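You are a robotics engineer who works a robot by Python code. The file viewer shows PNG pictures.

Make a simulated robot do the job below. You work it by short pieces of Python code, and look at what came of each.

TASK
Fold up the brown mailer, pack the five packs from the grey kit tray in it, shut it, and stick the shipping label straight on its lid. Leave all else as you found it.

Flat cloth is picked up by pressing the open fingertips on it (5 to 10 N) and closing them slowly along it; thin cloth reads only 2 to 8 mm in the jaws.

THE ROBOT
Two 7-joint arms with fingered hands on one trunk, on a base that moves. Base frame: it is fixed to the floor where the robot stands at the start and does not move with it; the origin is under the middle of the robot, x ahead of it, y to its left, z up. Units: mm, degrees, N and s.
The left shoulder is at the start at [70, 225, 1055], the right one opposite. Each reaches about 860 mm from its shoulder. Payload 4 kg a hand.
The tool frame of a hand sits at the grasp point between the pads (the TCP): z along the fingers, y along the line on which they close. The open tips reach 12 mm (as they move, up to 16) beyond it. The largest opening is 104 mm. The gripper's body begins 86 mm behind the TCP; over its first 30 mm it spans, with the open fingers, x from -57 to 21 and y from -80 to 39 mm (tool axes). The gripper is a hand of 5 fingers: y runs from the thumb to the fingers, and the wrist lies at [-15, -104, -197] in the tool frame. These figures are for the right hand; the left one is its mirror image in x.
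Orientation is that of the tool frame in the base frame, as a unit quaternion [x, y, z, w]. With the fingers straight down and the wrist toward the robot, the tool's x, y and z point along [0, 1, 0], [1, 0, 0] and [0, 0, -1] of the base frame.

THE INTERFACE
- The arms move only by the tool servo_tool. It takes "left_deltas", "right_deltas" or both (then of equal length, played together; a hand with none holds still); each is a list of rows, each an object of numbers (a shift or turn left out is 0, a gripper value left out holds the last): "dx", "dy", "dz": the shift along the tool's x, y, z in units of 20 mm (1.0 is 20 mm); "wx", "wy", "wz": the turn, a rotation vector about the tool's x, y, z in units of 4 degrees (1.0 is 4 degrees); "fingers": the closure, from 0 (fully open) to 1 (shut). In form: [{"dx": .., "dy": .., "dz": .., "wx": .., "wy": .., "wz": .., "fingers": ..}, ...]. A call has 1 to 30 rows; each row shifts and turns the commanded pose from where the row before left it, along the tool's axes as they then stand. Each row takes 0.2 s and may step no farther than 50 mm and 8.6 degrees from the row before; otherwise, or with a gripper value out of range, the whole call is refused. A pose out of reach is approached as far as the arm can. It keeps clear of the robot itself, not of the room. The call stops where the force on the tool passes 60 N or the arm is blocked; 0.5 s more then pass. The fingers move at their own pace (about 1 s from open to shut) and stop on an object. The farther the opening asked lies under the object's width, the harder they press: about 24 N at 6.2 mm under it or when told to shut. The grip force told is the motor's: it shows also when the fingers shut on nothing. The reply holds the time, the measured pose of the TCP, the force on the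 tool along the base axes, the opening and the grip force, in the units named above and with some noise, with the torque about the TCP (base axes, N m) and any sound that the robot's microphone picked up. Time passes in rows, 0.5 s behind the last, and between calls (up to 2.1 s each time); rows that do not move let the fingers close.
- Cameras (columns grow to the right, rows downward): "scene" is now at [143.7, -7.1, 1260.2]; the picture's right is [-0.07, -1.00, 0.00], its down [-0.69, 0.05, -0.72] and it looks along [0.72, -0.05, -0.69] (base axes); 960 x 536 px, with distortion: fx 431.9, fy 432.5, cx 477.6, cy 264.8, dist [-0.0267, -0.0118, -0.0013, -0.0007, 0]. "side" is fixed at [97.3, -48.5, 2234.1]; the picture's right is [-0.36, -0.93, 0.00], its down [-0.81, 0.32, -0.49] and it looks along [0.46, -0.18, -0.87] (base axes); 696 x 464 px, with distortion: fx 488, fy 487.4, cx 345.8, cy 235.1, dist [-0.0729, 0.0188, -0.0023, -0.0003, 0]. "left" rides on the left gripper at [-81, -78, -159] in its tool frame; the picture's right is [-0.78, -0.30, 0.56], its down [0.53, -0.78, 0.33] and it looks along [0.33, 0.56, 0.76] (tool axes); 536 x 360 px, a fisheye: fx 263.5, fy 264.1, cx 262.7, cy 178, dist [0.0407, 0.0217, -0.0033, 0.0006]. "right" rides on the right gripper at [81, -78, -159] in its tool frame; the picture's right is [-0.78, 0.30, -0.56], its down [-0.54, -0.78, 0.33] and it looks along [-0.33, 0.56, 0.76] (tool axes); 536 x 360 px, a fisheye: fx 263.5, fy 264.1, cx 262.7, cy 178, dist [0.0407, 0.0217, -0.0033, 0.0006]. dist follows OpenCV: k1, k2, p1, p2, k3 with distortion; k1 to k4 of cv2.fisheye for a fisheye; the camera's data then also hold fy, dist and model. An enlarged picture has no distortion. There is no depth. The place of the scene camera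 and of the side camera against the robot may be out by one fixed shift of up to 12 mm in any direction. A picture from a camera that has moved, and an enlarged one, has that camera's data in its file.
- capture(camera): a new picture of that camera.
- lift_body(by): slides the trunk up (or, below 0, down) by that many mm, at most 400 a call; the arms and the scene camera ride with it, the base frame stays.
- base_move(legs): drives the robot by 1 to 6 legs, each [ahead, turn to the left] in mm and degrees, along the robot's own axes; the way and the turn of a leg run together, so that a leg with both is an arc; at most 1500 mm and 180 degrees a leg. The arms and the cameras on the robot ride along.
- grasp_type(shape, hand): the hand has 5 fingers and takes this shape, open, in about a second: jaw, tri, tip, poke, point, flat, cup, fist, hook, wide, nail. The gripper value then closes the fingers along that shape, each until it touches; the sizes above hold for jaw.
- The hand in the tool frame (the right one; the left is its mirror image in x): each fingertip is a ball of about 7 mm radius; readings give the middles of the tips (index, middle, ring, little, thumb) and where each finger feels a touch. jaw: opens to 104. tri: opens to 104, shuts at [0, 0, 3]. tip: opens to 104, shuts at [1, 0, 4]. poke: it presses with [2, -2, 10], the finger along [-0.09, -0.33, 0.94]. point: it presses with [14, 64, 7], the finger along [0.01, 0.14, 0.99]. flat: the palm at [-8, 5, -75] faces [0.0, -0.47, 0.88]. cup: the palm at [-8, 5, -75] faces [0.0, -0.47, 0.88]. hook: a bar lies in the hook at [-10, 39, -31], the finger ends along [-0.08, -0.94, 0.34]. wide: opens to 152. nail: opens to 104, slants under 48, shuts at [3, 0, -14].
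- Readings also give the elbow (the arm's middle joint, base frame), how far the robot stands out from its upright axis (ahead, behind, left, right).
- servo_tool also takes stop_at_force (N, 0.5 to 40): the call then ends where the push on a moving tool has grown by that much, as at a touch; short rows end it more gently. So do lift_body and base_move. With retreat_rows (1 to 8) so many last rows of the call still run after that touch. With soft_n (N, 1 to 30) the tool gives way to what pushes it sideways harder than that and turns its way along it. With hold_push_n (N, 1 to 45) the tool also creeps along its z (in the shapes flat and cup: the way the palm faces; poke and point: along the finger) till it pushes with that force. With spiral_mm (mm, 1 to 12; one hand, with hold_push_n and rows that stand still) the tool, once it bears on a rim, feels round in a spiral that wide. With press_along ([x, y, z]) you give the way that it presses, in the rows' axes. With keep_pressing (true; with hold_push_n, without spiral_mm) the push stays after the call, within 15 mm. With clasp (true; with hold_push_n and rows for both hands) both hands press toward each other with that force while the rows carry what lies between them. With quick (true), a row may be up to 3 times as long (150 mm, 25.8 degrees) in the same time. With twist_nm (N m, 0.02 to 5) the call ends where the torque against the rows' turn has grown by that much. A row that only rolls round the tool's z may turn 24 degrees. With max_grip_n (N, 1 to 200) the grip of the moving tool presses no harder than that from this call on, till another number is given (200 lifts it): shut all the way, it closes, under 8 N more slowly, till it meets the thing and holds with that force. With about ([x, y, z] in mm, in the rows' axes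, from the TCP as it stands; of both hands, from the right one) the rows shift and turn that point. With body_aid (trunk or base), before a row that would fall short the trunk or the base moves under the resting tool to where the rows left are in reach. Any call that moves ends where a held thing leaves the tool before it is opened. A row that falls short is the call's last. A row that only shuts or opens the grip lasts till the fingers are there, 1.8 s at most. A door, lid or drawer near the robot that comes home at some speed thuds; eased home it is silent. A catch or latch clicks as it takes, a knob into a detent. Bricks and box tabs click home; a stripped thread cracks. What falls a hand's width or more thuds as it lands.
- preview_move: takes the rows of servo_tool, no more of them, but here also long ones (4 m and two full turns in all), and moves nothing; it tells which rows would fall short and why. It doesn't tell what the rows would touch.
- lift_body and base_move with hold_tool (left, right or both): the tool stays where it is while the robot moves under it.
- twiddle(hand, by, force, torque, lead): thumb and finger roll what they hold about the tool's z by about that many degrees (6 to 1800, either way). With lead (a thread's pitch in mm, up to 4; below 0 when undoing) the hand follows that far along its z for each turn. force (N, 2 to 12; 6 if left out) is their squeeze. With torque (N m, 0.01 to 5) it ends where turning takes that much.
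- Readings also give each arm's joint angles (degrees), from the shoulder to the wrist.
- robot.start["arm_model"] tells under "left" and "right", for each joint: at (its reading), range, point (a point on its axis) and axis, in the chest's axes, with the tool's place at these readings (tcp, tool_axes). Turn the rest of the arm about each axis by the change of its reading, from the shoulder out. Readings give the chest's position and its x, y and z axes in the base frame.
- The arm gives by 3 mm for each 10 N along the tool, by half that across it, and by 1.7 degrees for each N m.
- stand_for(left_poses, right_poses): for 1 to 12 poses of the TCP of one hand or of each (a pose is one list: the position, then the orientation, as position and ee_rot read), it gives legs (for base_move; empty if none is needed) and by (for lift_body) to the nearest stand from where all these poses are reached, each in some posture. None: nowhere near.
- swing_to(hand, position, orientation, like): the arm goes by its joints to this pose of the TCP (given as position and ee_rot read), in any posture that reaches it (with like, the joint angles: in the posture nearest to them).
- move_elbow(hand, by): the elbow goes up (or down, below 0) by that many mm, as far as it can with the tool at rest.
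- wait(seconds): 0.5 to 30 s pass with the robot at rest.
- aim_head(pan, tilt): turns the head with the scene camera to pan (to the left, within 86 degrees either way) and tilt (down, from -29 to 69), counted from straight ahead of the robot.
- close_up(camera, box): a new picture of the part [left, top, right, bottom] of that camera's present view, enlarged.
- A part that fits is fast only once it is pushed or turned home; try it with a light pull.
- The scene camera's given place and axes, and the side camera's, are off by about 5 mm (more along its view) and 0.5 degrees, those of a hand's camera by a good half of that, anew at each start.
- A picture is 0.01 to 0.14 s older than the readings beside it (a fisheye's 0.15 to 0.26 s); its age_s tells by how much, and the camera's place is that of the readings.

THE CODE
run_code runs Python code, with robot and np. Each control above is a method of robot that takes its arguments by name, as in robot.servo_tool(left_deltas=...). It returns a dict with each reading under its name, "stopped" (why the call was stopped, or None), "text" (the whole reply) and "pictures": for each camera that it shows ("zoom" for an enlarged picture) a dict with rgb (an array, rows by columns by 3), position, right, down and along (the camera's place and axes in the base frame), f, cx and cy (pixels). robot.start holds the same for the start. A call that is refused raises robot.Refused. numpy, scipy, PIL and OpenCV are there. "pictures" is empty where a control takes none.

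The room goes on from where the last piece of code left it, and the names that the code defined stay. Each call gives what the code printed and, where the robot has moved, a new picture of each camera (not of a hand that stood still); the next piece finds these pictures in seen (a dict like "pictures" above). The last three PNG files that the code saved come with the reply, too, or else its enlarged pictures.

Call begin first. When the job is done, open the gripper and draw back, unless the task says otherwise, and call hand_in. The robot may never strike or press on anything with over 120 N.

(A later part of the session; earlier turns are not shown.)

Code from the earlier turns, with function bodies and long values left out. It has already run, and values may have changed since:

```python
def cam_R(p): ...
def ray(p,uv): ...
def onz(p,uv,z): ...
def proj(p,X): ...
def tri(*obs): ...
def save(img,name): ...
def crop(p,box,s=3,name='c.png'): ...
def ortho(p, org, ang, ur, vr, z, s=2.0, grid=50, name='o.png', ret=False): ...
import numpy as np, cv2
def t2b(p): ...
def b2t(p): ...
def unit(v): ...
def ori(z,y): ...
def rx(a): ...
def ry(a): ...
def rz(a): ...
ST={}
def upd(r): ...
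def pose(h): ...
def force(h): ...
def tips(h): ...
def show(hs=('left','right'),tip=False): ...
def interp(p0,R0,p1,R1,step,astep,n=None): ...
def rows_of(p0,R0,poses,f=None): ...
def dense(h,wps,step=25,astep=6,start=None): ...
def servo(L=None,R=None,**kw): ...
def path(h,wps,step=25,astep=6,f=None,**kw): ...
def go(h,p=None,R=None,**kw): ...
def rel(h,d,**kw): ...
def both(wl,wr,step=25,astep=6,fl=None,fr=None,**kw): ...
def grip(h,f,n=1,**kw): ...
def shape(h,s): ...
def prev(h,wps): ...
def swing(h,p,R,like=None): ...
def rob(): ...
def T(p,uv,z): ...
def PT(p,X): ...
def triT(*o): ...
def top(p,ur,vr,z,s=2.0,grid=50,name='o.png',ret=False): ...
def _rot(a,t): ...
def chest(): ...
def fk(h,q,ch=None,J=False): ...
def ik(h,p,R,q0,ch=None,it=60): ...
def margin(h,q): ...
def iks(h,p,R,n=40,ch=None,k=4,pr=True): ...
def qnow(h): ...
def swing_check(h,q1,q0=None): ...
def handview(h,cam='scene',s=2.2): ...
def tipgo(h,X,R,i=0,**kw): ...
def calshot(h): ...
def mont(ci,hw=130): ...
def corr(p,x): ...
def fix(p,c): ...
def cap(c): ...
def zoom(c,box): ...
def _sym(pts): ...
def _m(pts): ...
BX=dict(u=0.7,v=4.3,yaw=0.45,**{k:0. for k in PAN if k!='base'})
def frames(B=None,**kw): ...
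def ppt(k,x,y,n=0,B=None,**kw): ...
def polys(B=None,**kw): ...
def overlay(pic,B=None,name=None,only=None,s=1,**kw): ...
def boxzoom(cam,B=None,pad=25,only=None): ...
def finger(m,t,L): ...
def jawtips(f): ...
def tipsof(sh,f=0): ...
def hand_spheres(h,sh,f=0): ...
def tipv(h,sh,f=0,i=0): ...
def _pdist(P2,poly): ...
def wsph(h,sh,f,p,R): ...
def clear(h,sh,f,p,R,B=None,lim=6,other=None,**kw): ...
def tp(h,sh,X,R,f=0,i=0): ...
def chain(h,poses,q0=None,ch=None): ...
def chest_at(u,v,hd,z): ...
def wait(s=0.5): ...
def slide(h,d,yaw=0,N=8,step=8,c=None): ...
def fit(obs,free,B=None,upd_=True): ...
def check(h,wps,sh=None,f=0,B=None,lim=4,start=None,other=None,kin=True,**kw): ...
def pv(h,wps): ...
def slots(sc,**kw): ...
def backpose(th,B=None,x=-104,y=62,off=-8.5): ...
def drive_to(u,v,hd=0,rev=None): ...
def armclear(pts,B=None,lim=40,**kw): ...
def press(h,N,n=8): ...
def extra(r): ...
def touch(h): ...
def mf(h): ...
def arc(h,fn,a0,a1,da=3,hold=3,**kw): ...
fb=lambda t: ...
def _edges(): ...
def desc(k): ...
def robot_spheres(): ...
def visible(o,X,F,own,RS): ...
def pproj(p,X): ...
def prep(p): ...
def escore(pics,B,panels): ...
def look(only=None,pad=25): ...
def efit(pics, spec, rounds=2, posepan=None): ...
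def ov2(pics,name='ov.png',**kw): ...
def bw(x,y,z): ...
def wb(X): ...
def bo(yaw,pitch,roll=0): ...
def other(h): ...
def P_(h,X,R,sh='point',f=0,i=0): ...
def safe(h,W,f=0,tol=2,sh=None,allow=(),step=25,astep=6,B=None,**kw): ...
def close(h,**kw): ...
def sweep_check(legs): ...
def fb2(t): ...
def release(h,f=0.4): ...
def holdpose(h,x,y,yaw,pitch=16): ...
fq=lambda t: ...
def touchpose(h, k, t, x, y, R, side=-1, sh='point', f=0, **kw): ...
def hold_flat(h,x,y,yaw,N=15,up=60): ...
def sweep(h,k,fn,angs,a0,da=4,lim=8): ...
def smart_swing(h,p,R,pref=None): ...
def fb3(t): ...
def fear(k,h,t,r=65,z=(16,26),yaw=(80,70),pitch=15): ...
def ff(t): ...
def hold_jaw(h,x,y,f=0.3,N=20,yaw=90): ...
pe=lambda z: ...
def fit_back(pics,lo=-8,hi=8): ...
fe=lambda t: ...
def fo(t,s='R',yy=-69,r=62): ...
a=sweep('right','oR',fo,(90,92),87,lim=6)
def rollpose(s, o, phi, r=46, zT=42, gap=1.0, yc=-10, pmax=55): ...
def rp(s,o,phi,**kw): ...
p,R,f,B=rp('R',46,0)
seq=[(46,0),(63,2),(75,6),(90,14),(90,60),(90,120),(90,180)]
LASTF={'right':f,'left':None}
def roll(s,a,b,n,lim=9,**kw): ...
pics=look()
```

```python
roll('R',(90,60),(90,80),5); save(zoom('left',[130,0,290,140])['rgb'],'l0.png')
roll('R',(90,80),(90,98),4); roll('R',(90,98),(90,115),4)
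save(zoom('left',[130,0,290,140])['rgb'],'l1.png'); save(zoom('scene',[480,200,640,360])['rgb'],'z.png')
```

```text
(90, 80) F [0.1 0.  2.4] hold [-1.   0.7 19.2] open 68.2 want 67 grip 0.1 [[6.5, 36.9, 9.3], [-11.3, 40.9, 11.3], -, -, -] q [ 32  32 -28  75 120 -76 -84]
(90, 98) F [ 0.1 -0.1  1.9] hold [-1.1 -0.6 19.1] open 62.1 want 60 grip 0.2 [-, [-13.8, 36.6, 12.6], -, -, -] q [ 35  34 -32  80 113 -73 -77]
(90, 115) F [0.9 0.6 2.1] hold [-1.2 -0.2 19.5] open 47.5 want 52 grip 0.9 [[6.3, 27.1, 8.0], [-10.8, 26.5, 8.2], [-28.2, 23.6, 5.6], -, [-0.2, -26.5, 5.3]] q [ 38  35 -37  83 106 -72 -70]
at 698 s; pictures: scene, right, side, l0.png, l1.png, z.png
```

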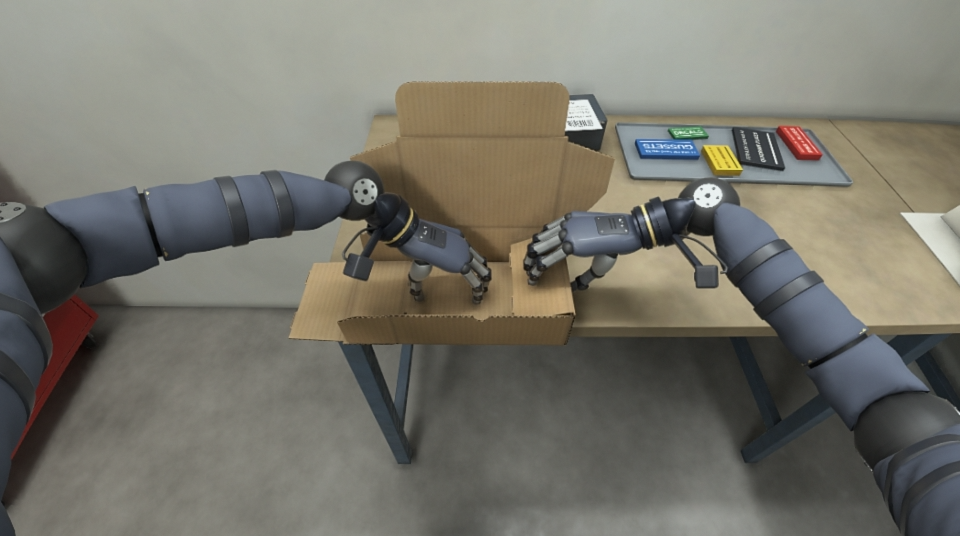

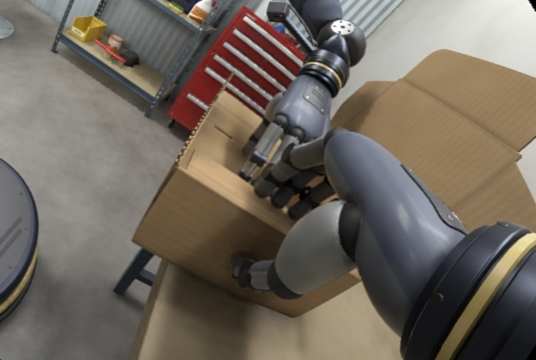

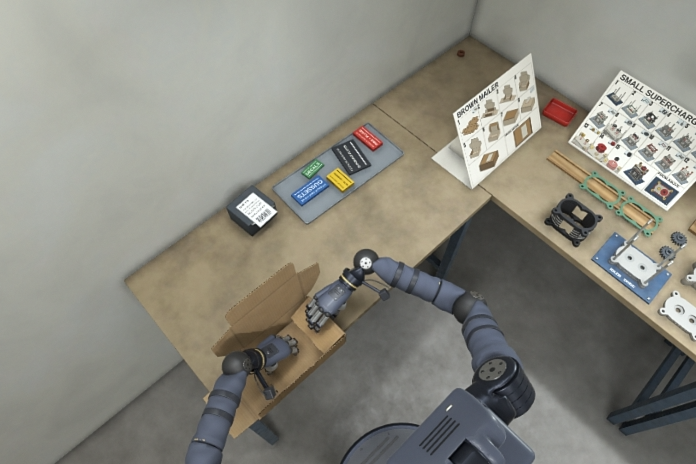

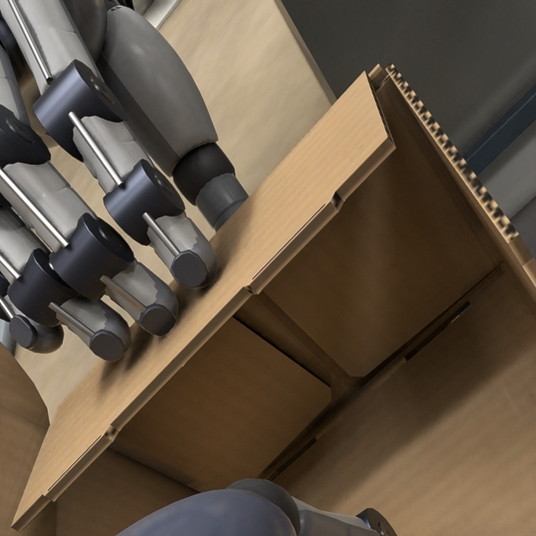

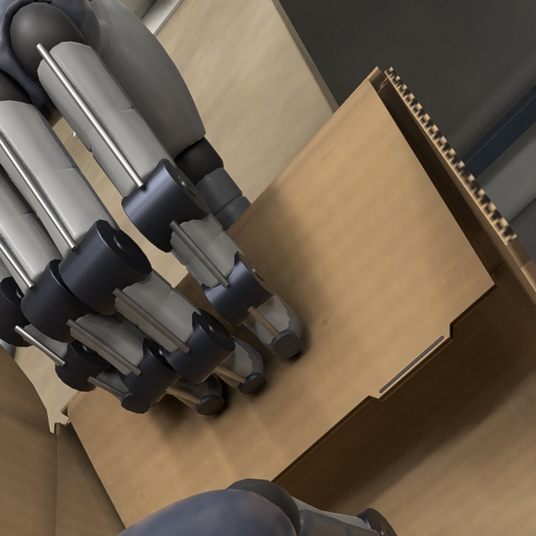

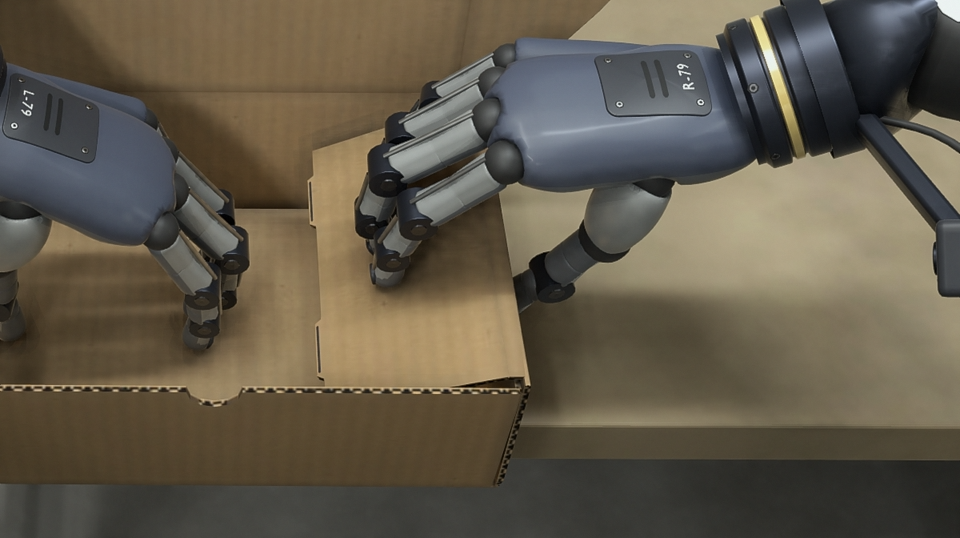

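```python
roll('R',(90,115),(90,135),4); roll('R',(90,135),(90,152),4); roll('R',(90,152),(90,164),3)
save(zoom('left',[130,0,290,140])['rgb'],'l1.png'); show('right',True); print(np.round(wb(tips('right')),1))
```

```text
(90, 135) F [ 1.1 -1.1  2.3] hold [-1.4  0.6 19.3] open 41.3 want 41 grip 1.2 [[5.5, 23.3, 7.0], [-10.8, 23.1, 7.2], [-28.9, 21.0, 2.9], -, [1.1, -21.0, 5.2]] q [ 42  35 -42  85  98 -73 -64]
(90, 152) F [ 0.3 -0.7  1.8] hold [-0.7  0.2 19.3] open 29.0 want 30 grip 1.7 [[6.6, 15.7, 6.0], [-11.2, 16.1, 5.2], -, -, [1.5, -13.0, 3.9]] q [ 45  36 -46  87  92 -74 -58]
(90, 164) F [1.7 0.7 3. ] hold [-1.3 -0.1 19.6] open 22.3 want 21 grip 8.4 [[7.1, 12.5, 5.1], [-10.9, 13.6, 3.9], -, -, [0.5, -9.4, 2.4]] q [ 47  36 -49  88  89 -75 -55]
R p [107.2 -61.7  42. ] z [  -7    0 -100] y [-100    0    7] F [-0.   0.4  3.1] open 22.3 grip 8.4 jaw q [ 47  36 -49  88  89 -75 -55] elb [ 394 -303  192]
   tips [[90.0, -67.6, 39.4], [88.7, -51.0, 40.2], [89.8, -34.8, 43.1], [91.6, -19.1, 55.1], [123.5, -61.0, 39.2]]
[[ 96.9 -15.3  39.4]
 [ 95.6   1.3  40.2]
 [ 96.8  17.5  43.1]
 [ 98.5  33.2  55.1]
 [130.3  -8.7  39.2]]
at 703 s; pictures: scene, right, side, l1.png
```

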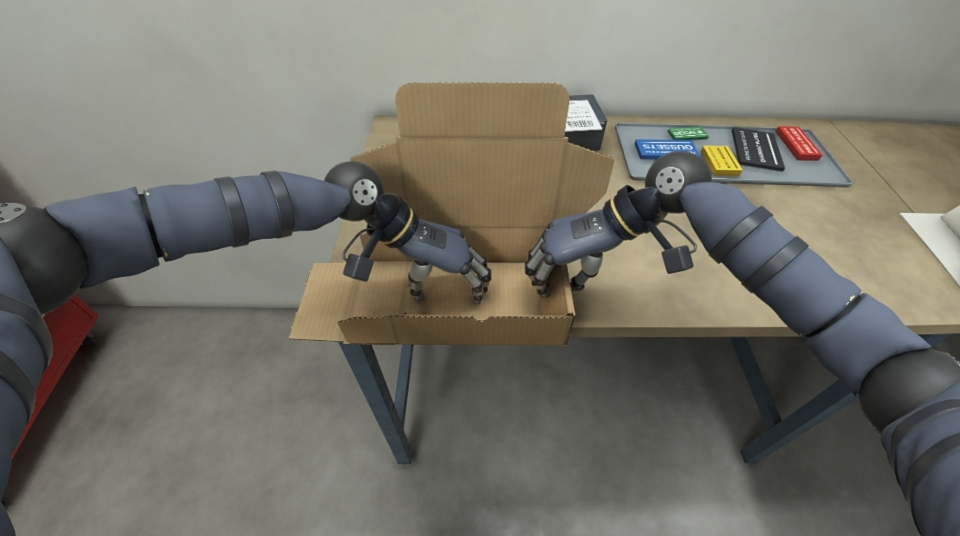

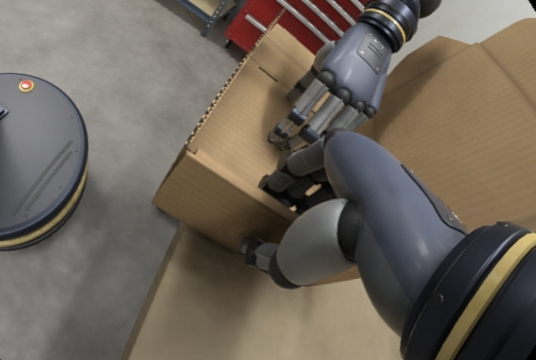

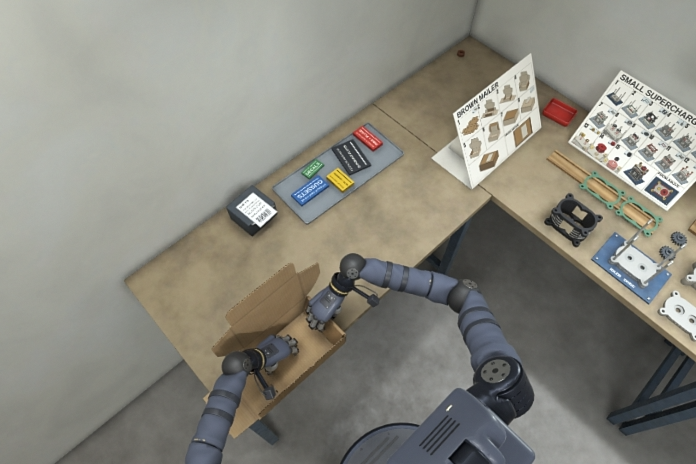

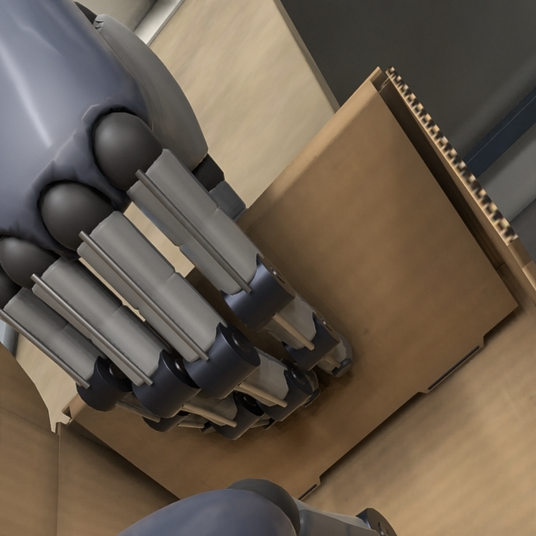

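```python
def squeeze(s,x,f,z=40.5,yc=-9,n=3):
    sg=1 if s=='R' else -1; h='right' if s=='R' else 'left'
    P=interp(*pose(h),bw(sg*x,yc,z),bo(sg*90,1),5,5,n); r=servo(**{h[0].upper():rows_of(*pose(h),P,[f]+[None]*(n-1))+[{}]*3}); o='left' if h=='right' else 'right'
    print(x,f,'F',mf(h),'hold',mf(o),'open',ST[h+'_opening'],'grip',ST[h+'_finger_force'],'tips x',np.round(wb(tips(h))[:,0],1))
squeeze('R',116.3,0.85); squeeze('R',118.3,0.9); squeeze('R',119.8,0.95)
save(zoom('left',[130,0,290,140])['rgb'],'l1.png')
```

```text
116.3 0.85 F [-2.1 -0.5  5.9] hold [-0.9  0.1 18.6] open 20.1 grip 17.9 tips x [ 98.8  98.8  98.3  99.6 129.9]
118.3 0.9 F [-5.1 -0.1  6.6] hold [-0.5  0.8 20.9] open 19.4 grip 23.9 tips x [ 99.5  98.4  99.2 100.7 130.1]
119.8 0.95 F [-8.  -3.1 10.9] hold [-0.   1.3 19.1] open 19.9 grip 23.5 tips x [ 98.4  98.8  99.7 101.1 130.4]
at 708 s; pictures: scene, left, side, l1.png
```

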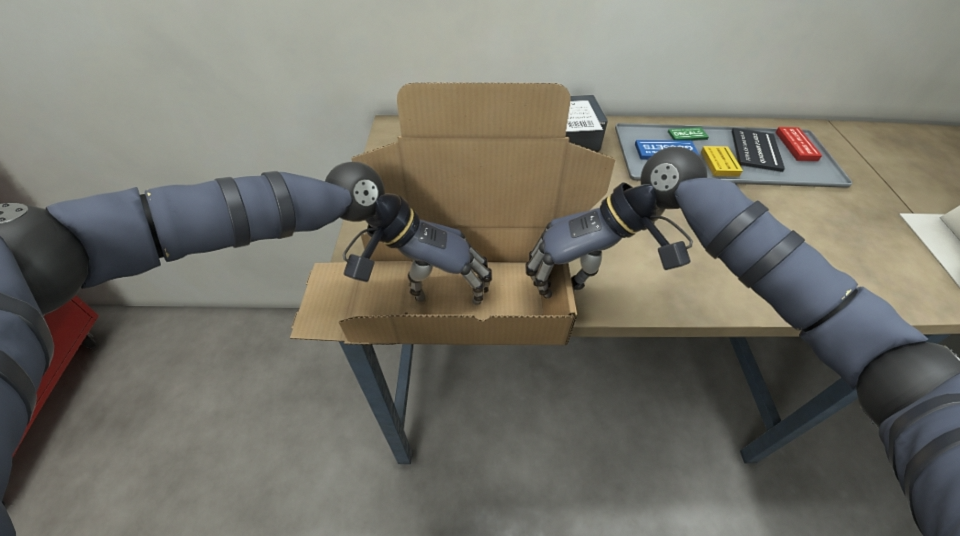

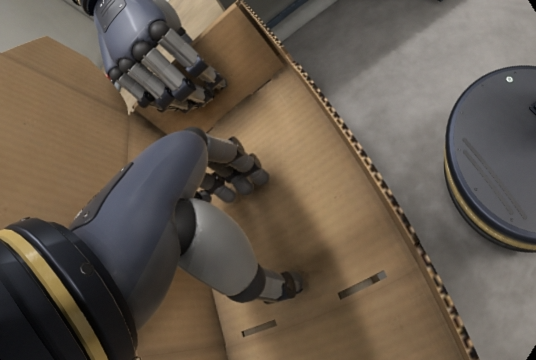

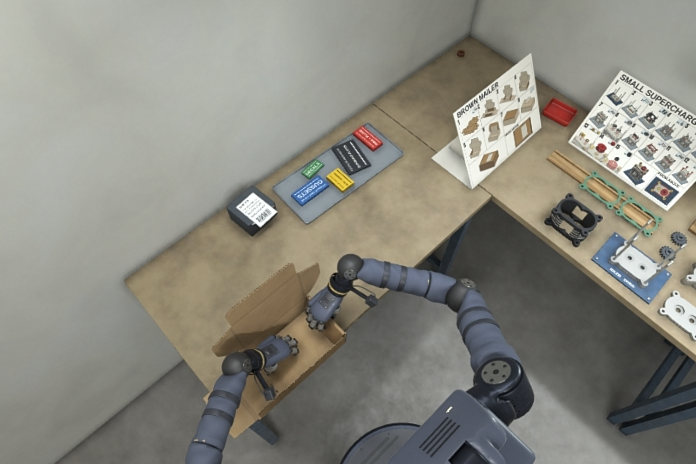

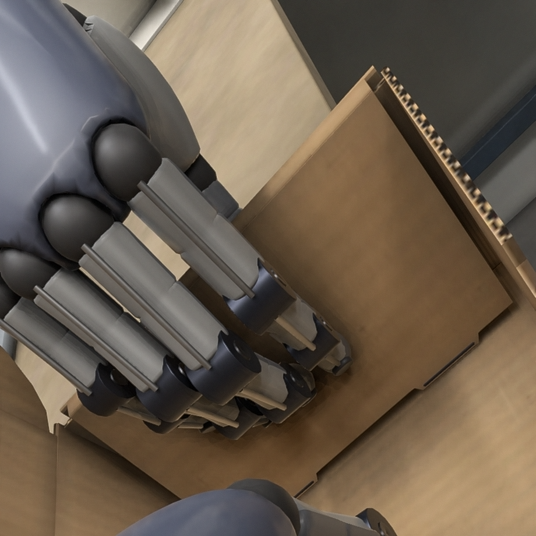

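```python
p,R=pose('right'); servo(R=rows_of(p,R,[(p+[-1.5,0,2],R)])+[{}]*3); print(mf('right'),ST['right_opening'],np.round(wb(tips('right')),1))
sc=cap('scene'); c=PT(sc,bw(118,-78,70)); z1=zoom('scene',[c[0]-35,c[1]-25,c[0]+35,c[1]+25])
c=PT(sc,bw(-285,-42,0)); z2=zoom('scene',[c[0]-30,c[1]-22,c[0]+30,c[1]+22])
lf=cap('left'); c=PT(lf,bw(100,-42,3)); z3=zoom('left',[c[0]-35,c[1]-25,c[0]+35,c[1]+25])
c=PT(lf,bw(120,-76,78)); z4=zoom('left',[c[0]-35,max(0,c[1]-25),c[0]+35,c[1]+25])
rt=cap('right'); c=PT(rt,bw(120,-76,72)); z5=zoom('right',[c[0]-40,max(0,c[1]-30),c[0]+40,c[1]+30])
def rs(z,h=420): im=z['rgb']; return cv2.resize(im,(int(im.shape[1]*h/im.shape[0]),h),interpolation=cv2.INTER_CUBIC)
save(np.hstack([rs(z1),rs(z2)]),'a.png'); save(np.hstack([rs(z3),rs(z4),rs(z5)]),'b.png')
```

```text
[-7.5 -3.7  8.2] 19.9 [[ 98.4 -17.   39.7]
 [ 98.7   0.9  40.8]
 [ 99.6  17.1  43.1]
 [100.9  33.5  55.6]
 [130.4 -11.2  41. ]]
at 709 s; pictures: scene, side, a.png, b.png
```

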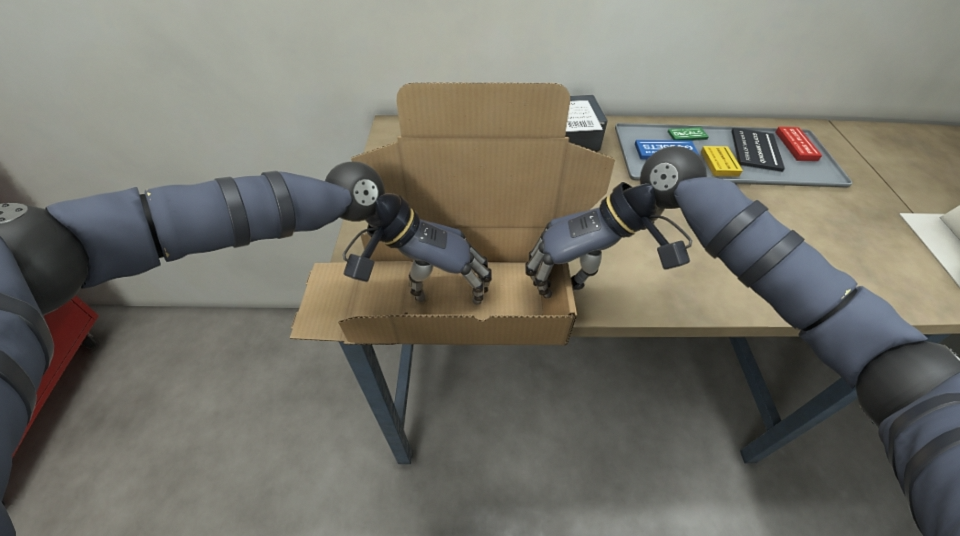

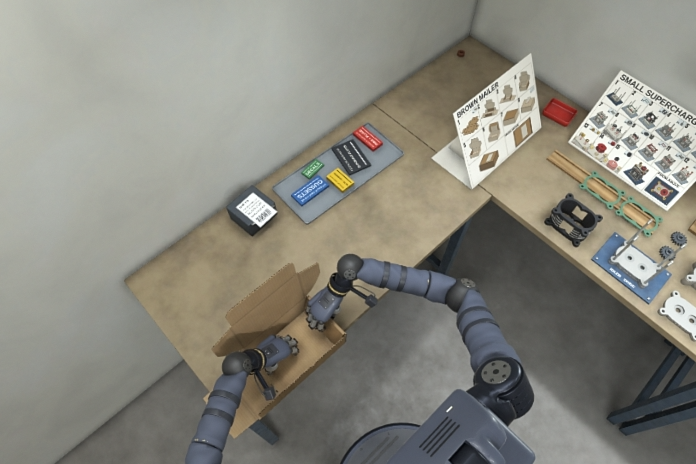

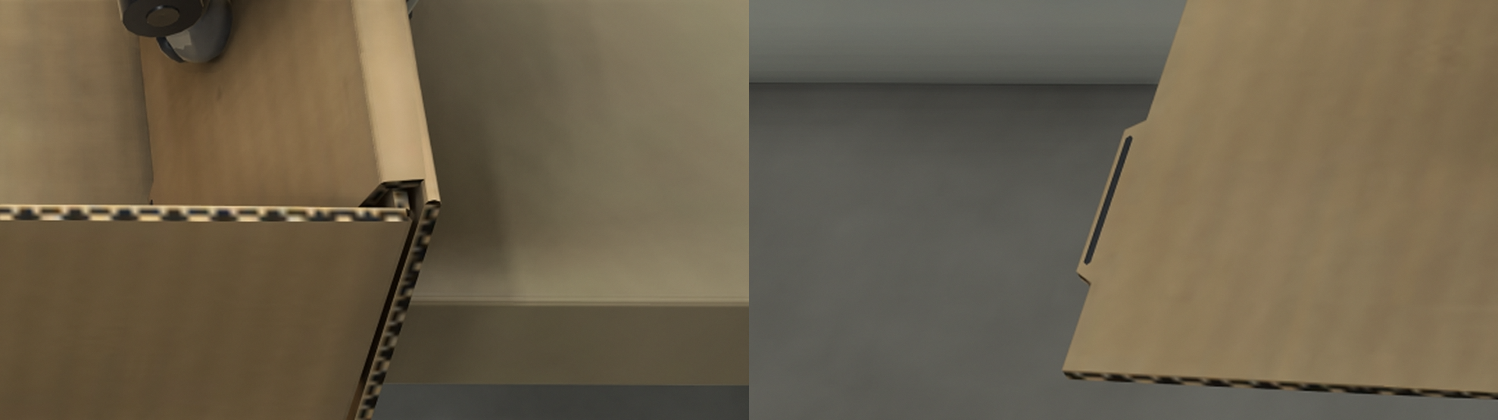

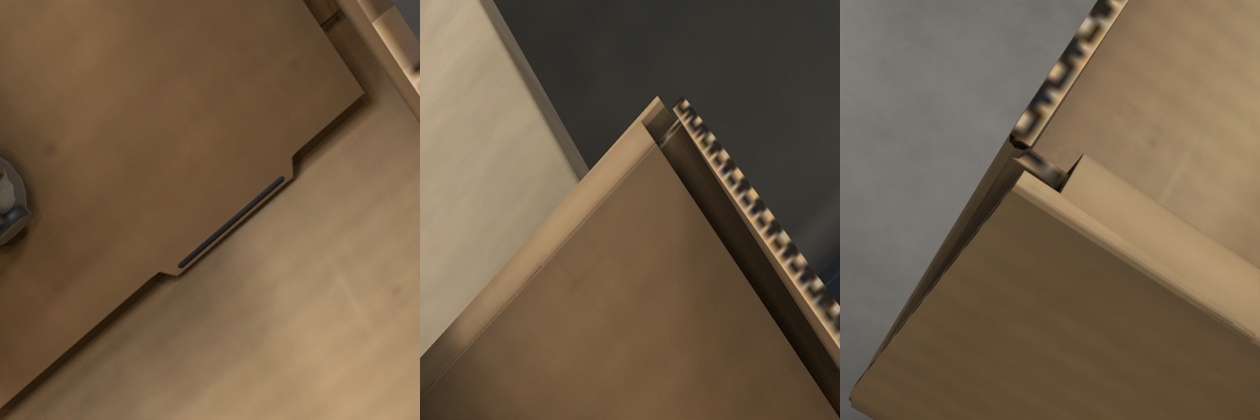

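```python
def nudge(h,d=(0,0,0),dp=0,f=None,n=1,hold=3,**kw):
    # relative to the commanded pose; d in box axes, dp pitches about the tool's x
    p,R=pose(h); P=[(p+rz(BX['yaw'])@np.array(d,float)*i/n,R@rx(dp*i/n)) for i in range(1,n+1)]
    r=servo(**{h[0].upper():rows_of(p,R,P,[f]+[None]*(n-1))+[{}]*hold},**kw); o='left' if h=='right' else 'right'; p,R=pose(h)
    print('at',wb(p),'pitch %.1f'%np.degrees(np.arcsin(R[2,1])),'F',mf(h),'hold',mf(o),'open',ST[h+'_opening'],'grip',ST[h+'_finger_force'],'tips x',np.round(wb(tips(h))[:,0],1),'z',np.round(tips(h)[[0,4],2],1)); return r
print(np.round((pose('right')[1]@rx(5))[2,1],2),np.round(pose('right')[1][2,1],2))
nudge('right',(-4,0,3),f=0.74)
p=wb(pose('right')[0]); nudge('right',(111-p[0],0,0),f=0.70,n=2)
p=wb(pose('right')[0]); print(clear('right','jaw',0.7,bw(111,-9,22),bo(90,-2),lim=10,other=other('right')))
nudge('right',(0,0,22-p[2]),n=5)
```

```text
-0.07 0.02
at [118.2  -8.1  40.5] pitch 0.4 F [-1.9 -1.1  1.6] hold [-0.9  0.5 20.3] open 28.1 grip 0.0 tips x [ 96.9  96.1  98.   99.9 135.3] z [36.7 38.8]
at [111.   -8.2  40.2] pitch 0.4 F [1.  0.2 0.6] hold [-1.5 -0.6 20.5] open 31.2 grip 6.9 tips x [ 89.2  87.6  90.1  89.1 130.9] z [36.8 36.8]
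{'base': ('middletip', 8.2), 'eBR': ('thumbtip', 9.7), 'eFR': ('thumbtip', 3.4), 'oR': ('thumbtip', 3.3), 'sR': ('thumb1', 9.0), 'iR': ('indextip', 1.9), 'other': ('middle1/middle1', 37.2)}
at [110.5  -6.7  23.4] pitch 0.4 F [-0.2 -0.5  1.6] hold [-2.2 -0.4 19.7] open 30.1 grip 0.8 tips x [ 86.5  86.1  91.5  91.1 132.9] z [19.1 19.9]
at 714 s; pictures: scene, right, side
```

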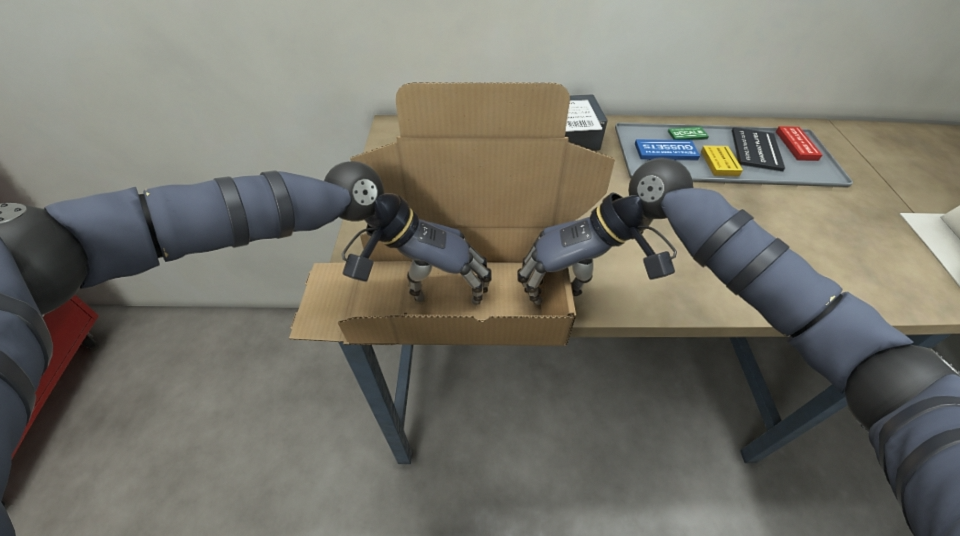

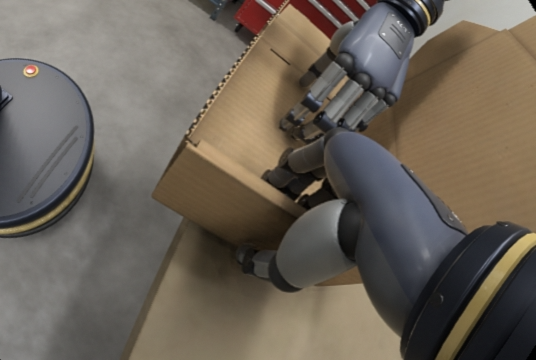

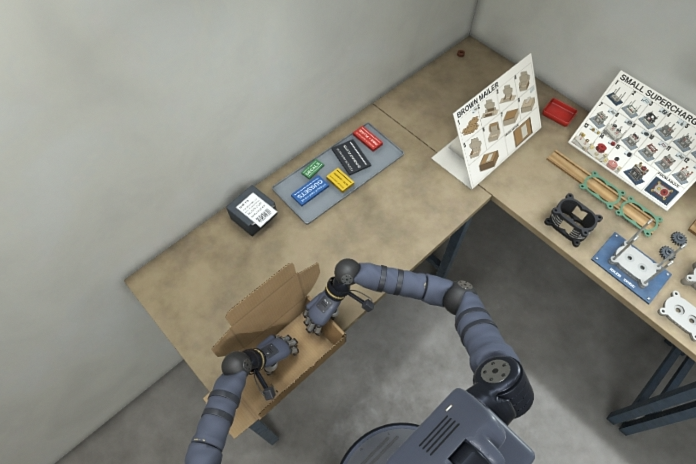

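```python
nudge('right',(2,0,1.5),f=0.8)
nudge('right',(1,0,1.5),f=1.0,hold=5)
nudge('right',(1,0,1),dp=-4,n=2)
```

```text
at [116.6  -6.6  23.1] pitch 0.3 F [ 3.  -0.7  0.1] hold [-1.6 -0.8 19.8] open 22.6 grip 11.8 tips x [ 98.3  97.8  98.6  98.5 132.6] z [20.  20.3]
at [117.2  -6.6  22. ] pitch 0.2 F [ 3.7 -0.1 -0. ] hold [-2.2 -0.8 19.6] open 19.3 grip 23.9 tips x [102.5 102.2 101.5 101.9 130.1] z [19.3 18.9]
at [119.3  -7.4  21. ] pitch 3.9 F [5.6 0.8 0.1] hold [-2.2 -1.  19.9] open 18.3 grip 24.3 tips x [105.1 103.9 104.8 104.6 130.5] z [18.6 18.7]
at 718 s; pictures: scene, right, side
```

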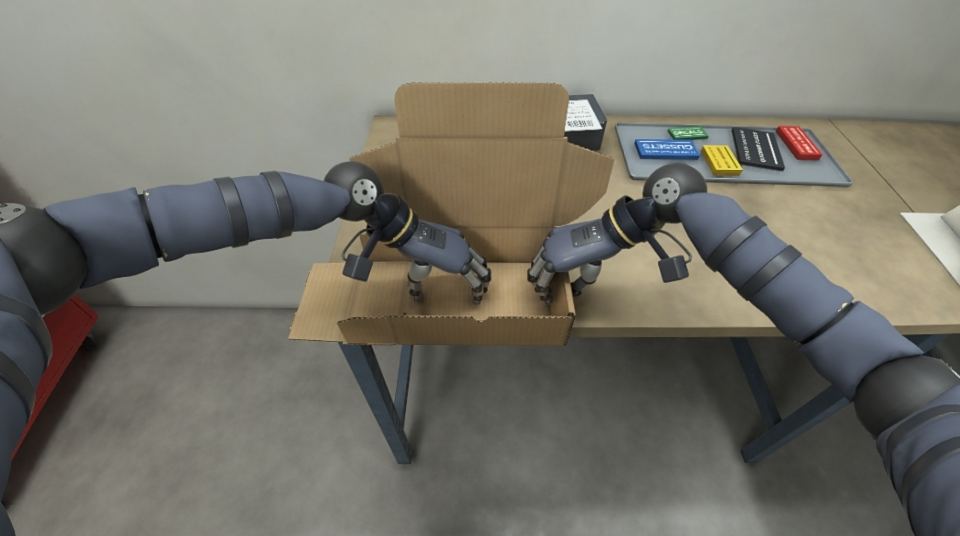

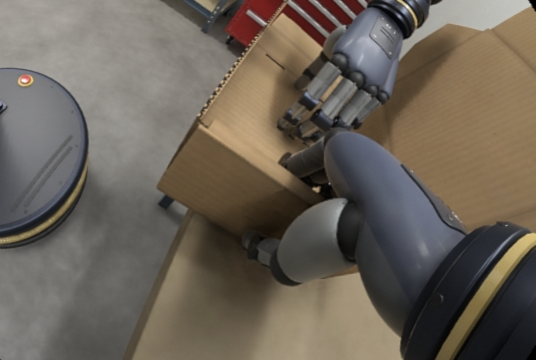

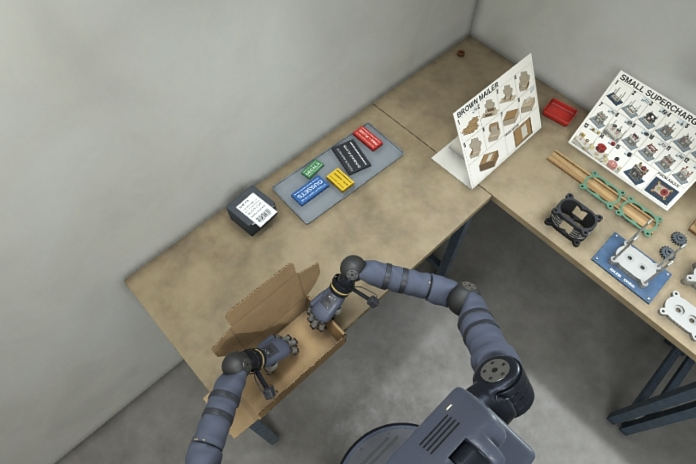

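```python
for i in range(3):
    r=nudge('right',(1.8,0,0.3))
    if 'click' in r['text'] or mf('right')[0]<-7: break
print(touch('right'))
lf=cap('left'); c=PT(lf,bw(110,-42,3)); save(rs(zoom('left',[c[0]-45,max(0,c[1]-40),c[0]+45,c[1]+30]),500),'a.png')
```

```text
at [122.   -6.   22.5] pitch 3.9 F [ 6.3 -0.5  0. ] hold [-2.8 -1.2 19.9] open 14.5 grip 23.8 tips x [110.4 110.  110.2 108.8 130.8] z [20.9 20.6]
at [122.2  -6.9  23.2] pitch 3.9 F [4. 1. 0.] hold [-2.9 -1.4 21. ] open 11.6 grip 24.2 tips x [110.9 110.2 110.3 111.3 129.7] z [21.3 22.1]
at [121.5  -6.9  24.7] pitch 4.0 F [ 2.2  1.4 -0.2] hold [-3.6 -1.7 20.5] open 11.4 grip 23.7 tips x [110.2 109.6 110.5 109.9 129. ] z [22.8 23.6]
[[5.9, 5.5, 1.7], [-11.6, 5.9, 2.1], [-27.1, 5.7, -1.1], [-43.3, 7.3, -12.1], [0.4, -2.5, 2.4]]
at 721 s; pictures: scene, right, side, a.png
```

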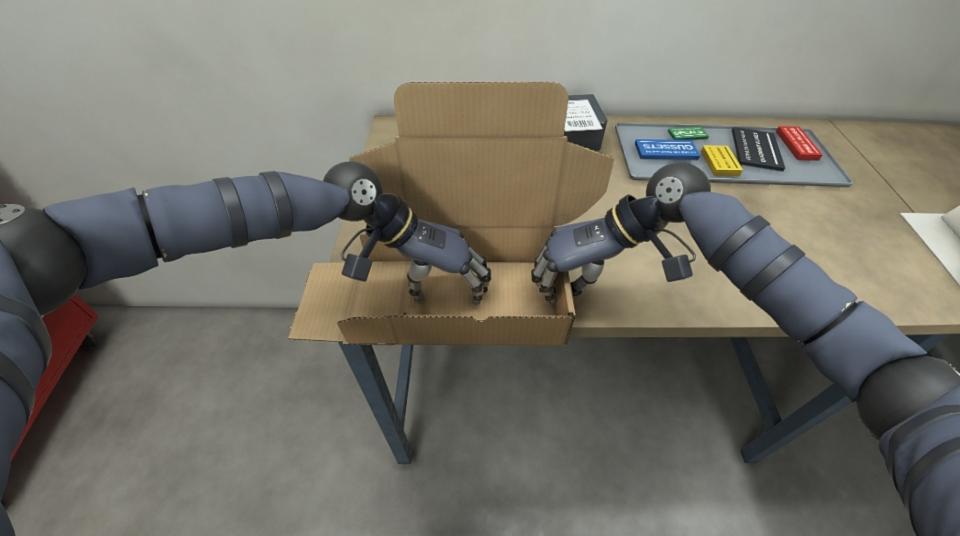

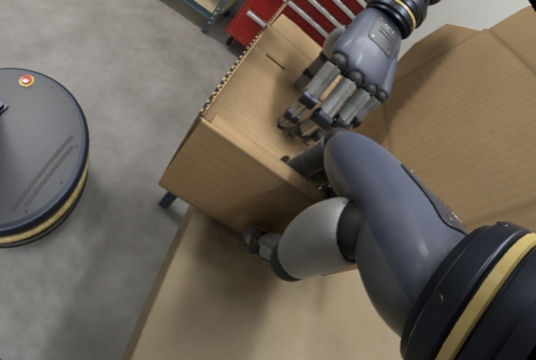

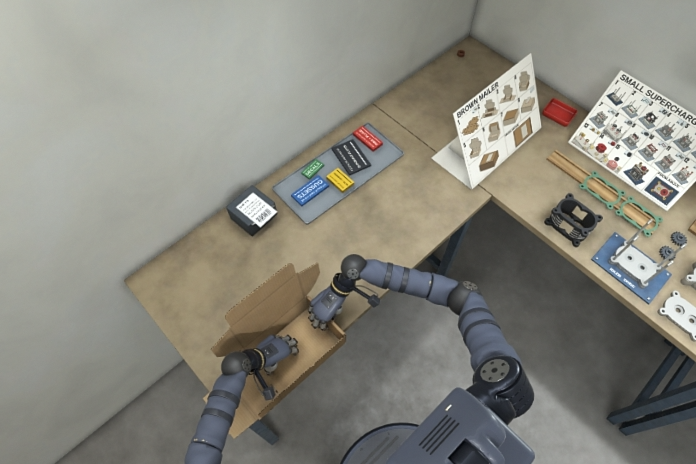

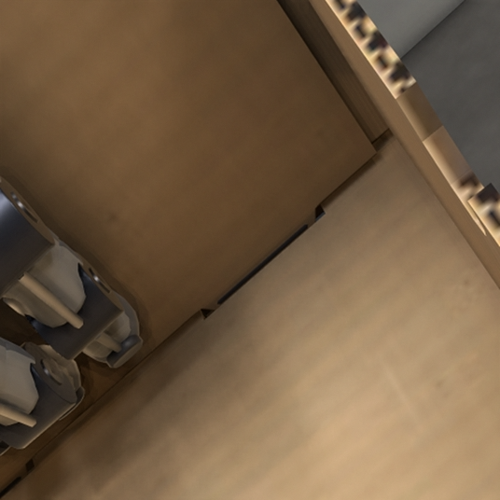

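```python
nudge('right',(0,0,-2),dp=4,n=2)
nudge('right',(0,0,-2),dp=2,n=2)
nudge('right',(0,0,-2))
lf=cap('left'); c=PT(lf,bw(112,-42,3)); a1=rs(zoom('left',[c[0]-45,max(0,c[1]-40),c[0]+45,c[1]+30]),500)
nudge('right',(0,0,3),f=0.84); nudge('right',(0,0,0),f=0.74)
a2=rs(zoom('left',[c[0]-45,max(0,c[1]-40),c[0]+45,c[1]+30]),500); save(np.hstack([a1,a2]),'a.png'); print(touch('right'))
```

```text
at [121.7  -6.5  23. ] pitch 0.3 F [ 2.9 -1.3  0.4] hold [-2.4 -1.  20.1] open 11.5 grip 24.2 tips x [110.6 110.  110.7 110.  129.3] z [20.4 22.4]
  >> heard: click, click
at [121.5  -6.1  22.9] pitch -1.5 F [ 2.7 -1.   1.3] hold [-2.3  0.3 18.9] open 10.4 grip 24.1 tips x [111.3 109.8 110.4 109.4 130.4] z [20.  22.2]
at [121.4  -6.3  22.8] pitch -1.5 F [ 3.6 -0.2  2.9] hold [-1.8  0.2 18.9] open 10.3 grip 23.9 tips x [111.1 109.7 110.3 109.4 130.2] z [19.9 22.1]
  >> heard: click, click, click, click
at [121.4  -6.5  24.3] pitch -1.5 F [ 0.1 -0.  -0.1] hold [-1.4 -0.6 19.4] open 14.8 grip 0.2 tips x [109.8 109.3 106.9 107.8 133.2] z [20.8 22.4]
at [121.   -6.2  24.4] pitch -1.5 F [-0.2  0.1 -0.2] hold [-0.7 -0.4 19.2] open 27.1 grip 0.0 tips x [101.5 101.5  99.9  97.4 141.9] z [20.3 22.2]
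-
at 727 s; pictures: scene, right, side, a.png
```

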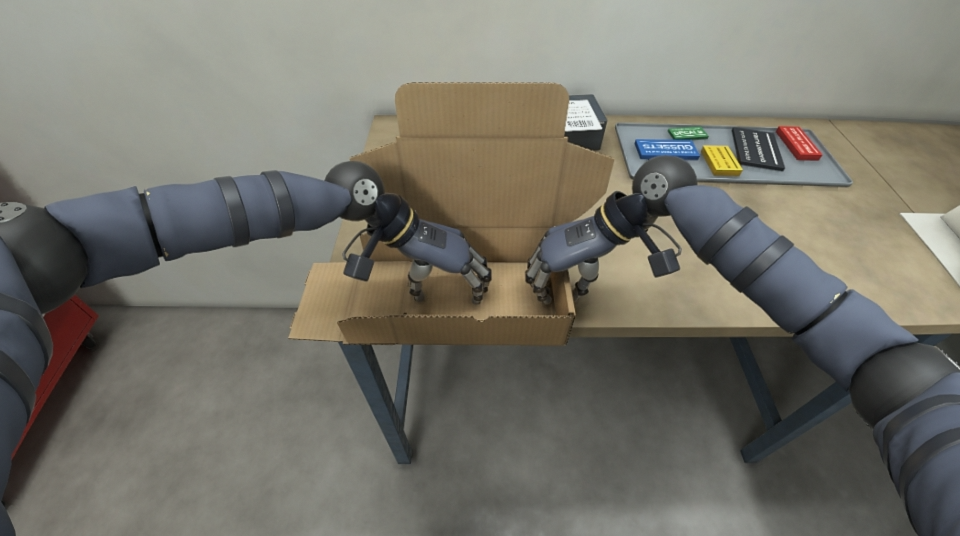

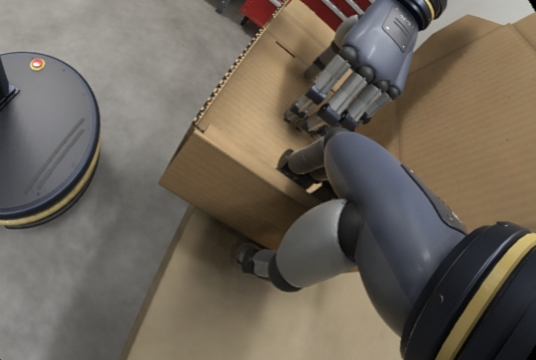

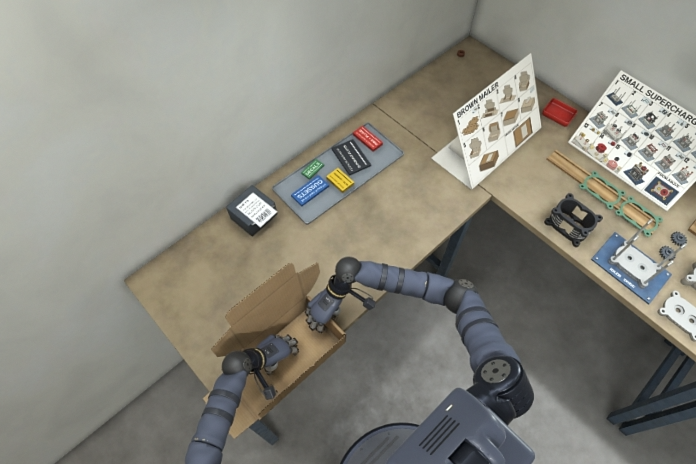

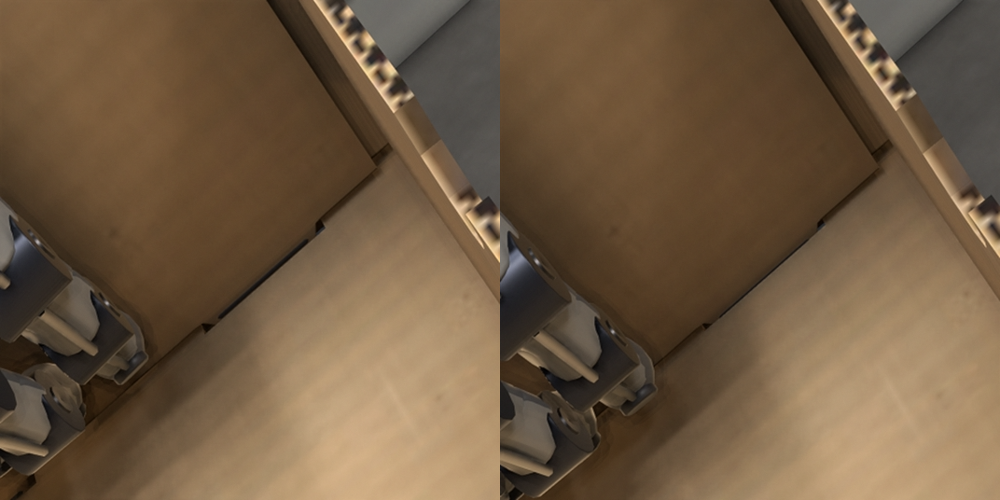

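```python
BX.update(oR=90,sR=90,iR=90,eBR=90,eFR=90)
nudge('right',(0,0,0),f=0.65); p,R=pose('right'); go('right',p+[0,0,105],bo(90,1),step=15)
rel('left',[0,0,20],step=6); p,R=pose('left')
safe('left',[(p+[0,0,90],R),(bw(-230,-20,120),bo(-80,10))],f=0.3)
print(clear('left','point',0,*pose('left'),lim=20)); shape('left','point')
pics=look(); fit_back(pics,-5,5); efit(pics,{'pose':2,'front':4,'oR':3,'eBL':4,'eFL':4}); ov2(pics)
grip('right',0.3,4); safe('right',[(bw(52,-2,120),bo(90,1))],f=0.3)
hold_jaw('right',52,-2,N=20)
```

```text
at [120.8  -6.2  24.5] pitch -1.5 F [-0.1 -0.1  0. ] hold [-1.  -0.3 18.9] open 35.6 grip 0.0 tips x [ 95.4  95.3  96.1  92.8 146.3] z [19.4 21.6]
check left 27 {} ik err 0 margin 38
  preview: every row is in reach
{}
back 85.0
{'u': -7.6, 'v': -54.2, 'yaw': -0.2, 'back': 85.0, 'front': 88.0, 'eBL': 4.0, 'eBR': 90.0, 'eFR': 90.0, 'eFL': -0.5, 'lid': 1.0, 'dL': 1.5, 'dR': 3.5, 'tuck': 1.0, 'oR': 87.5, 'sR': 90.0, 'iR': 90.0}
check right 7 {} ik err 0 margin 31
  preview: every row is in reach
check right 10 {} ik err 0 margin 34
  preview: every row is in reach
STOPPED: stopped in row 5 (right hand): the force on the tool changed by as much as was asked; the commanded pose now lies on the row's line, as far along as the tool got
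R p [ 44.  -55.6  15.5] z [  -1    1 -100] y [-100    0    1] F [ 1.  -1.6 21.5] open 73.6 grip 0.0 jaw q [ 48  26 -53  84  79 -73 -50] elb [ 345 -278  177]
[-, [-6.7, 43.3, 11.5], -, -, [3.7, -51.2, 10.7]]
at 744 s; pictures: scene, right, left, side, ov.png
```

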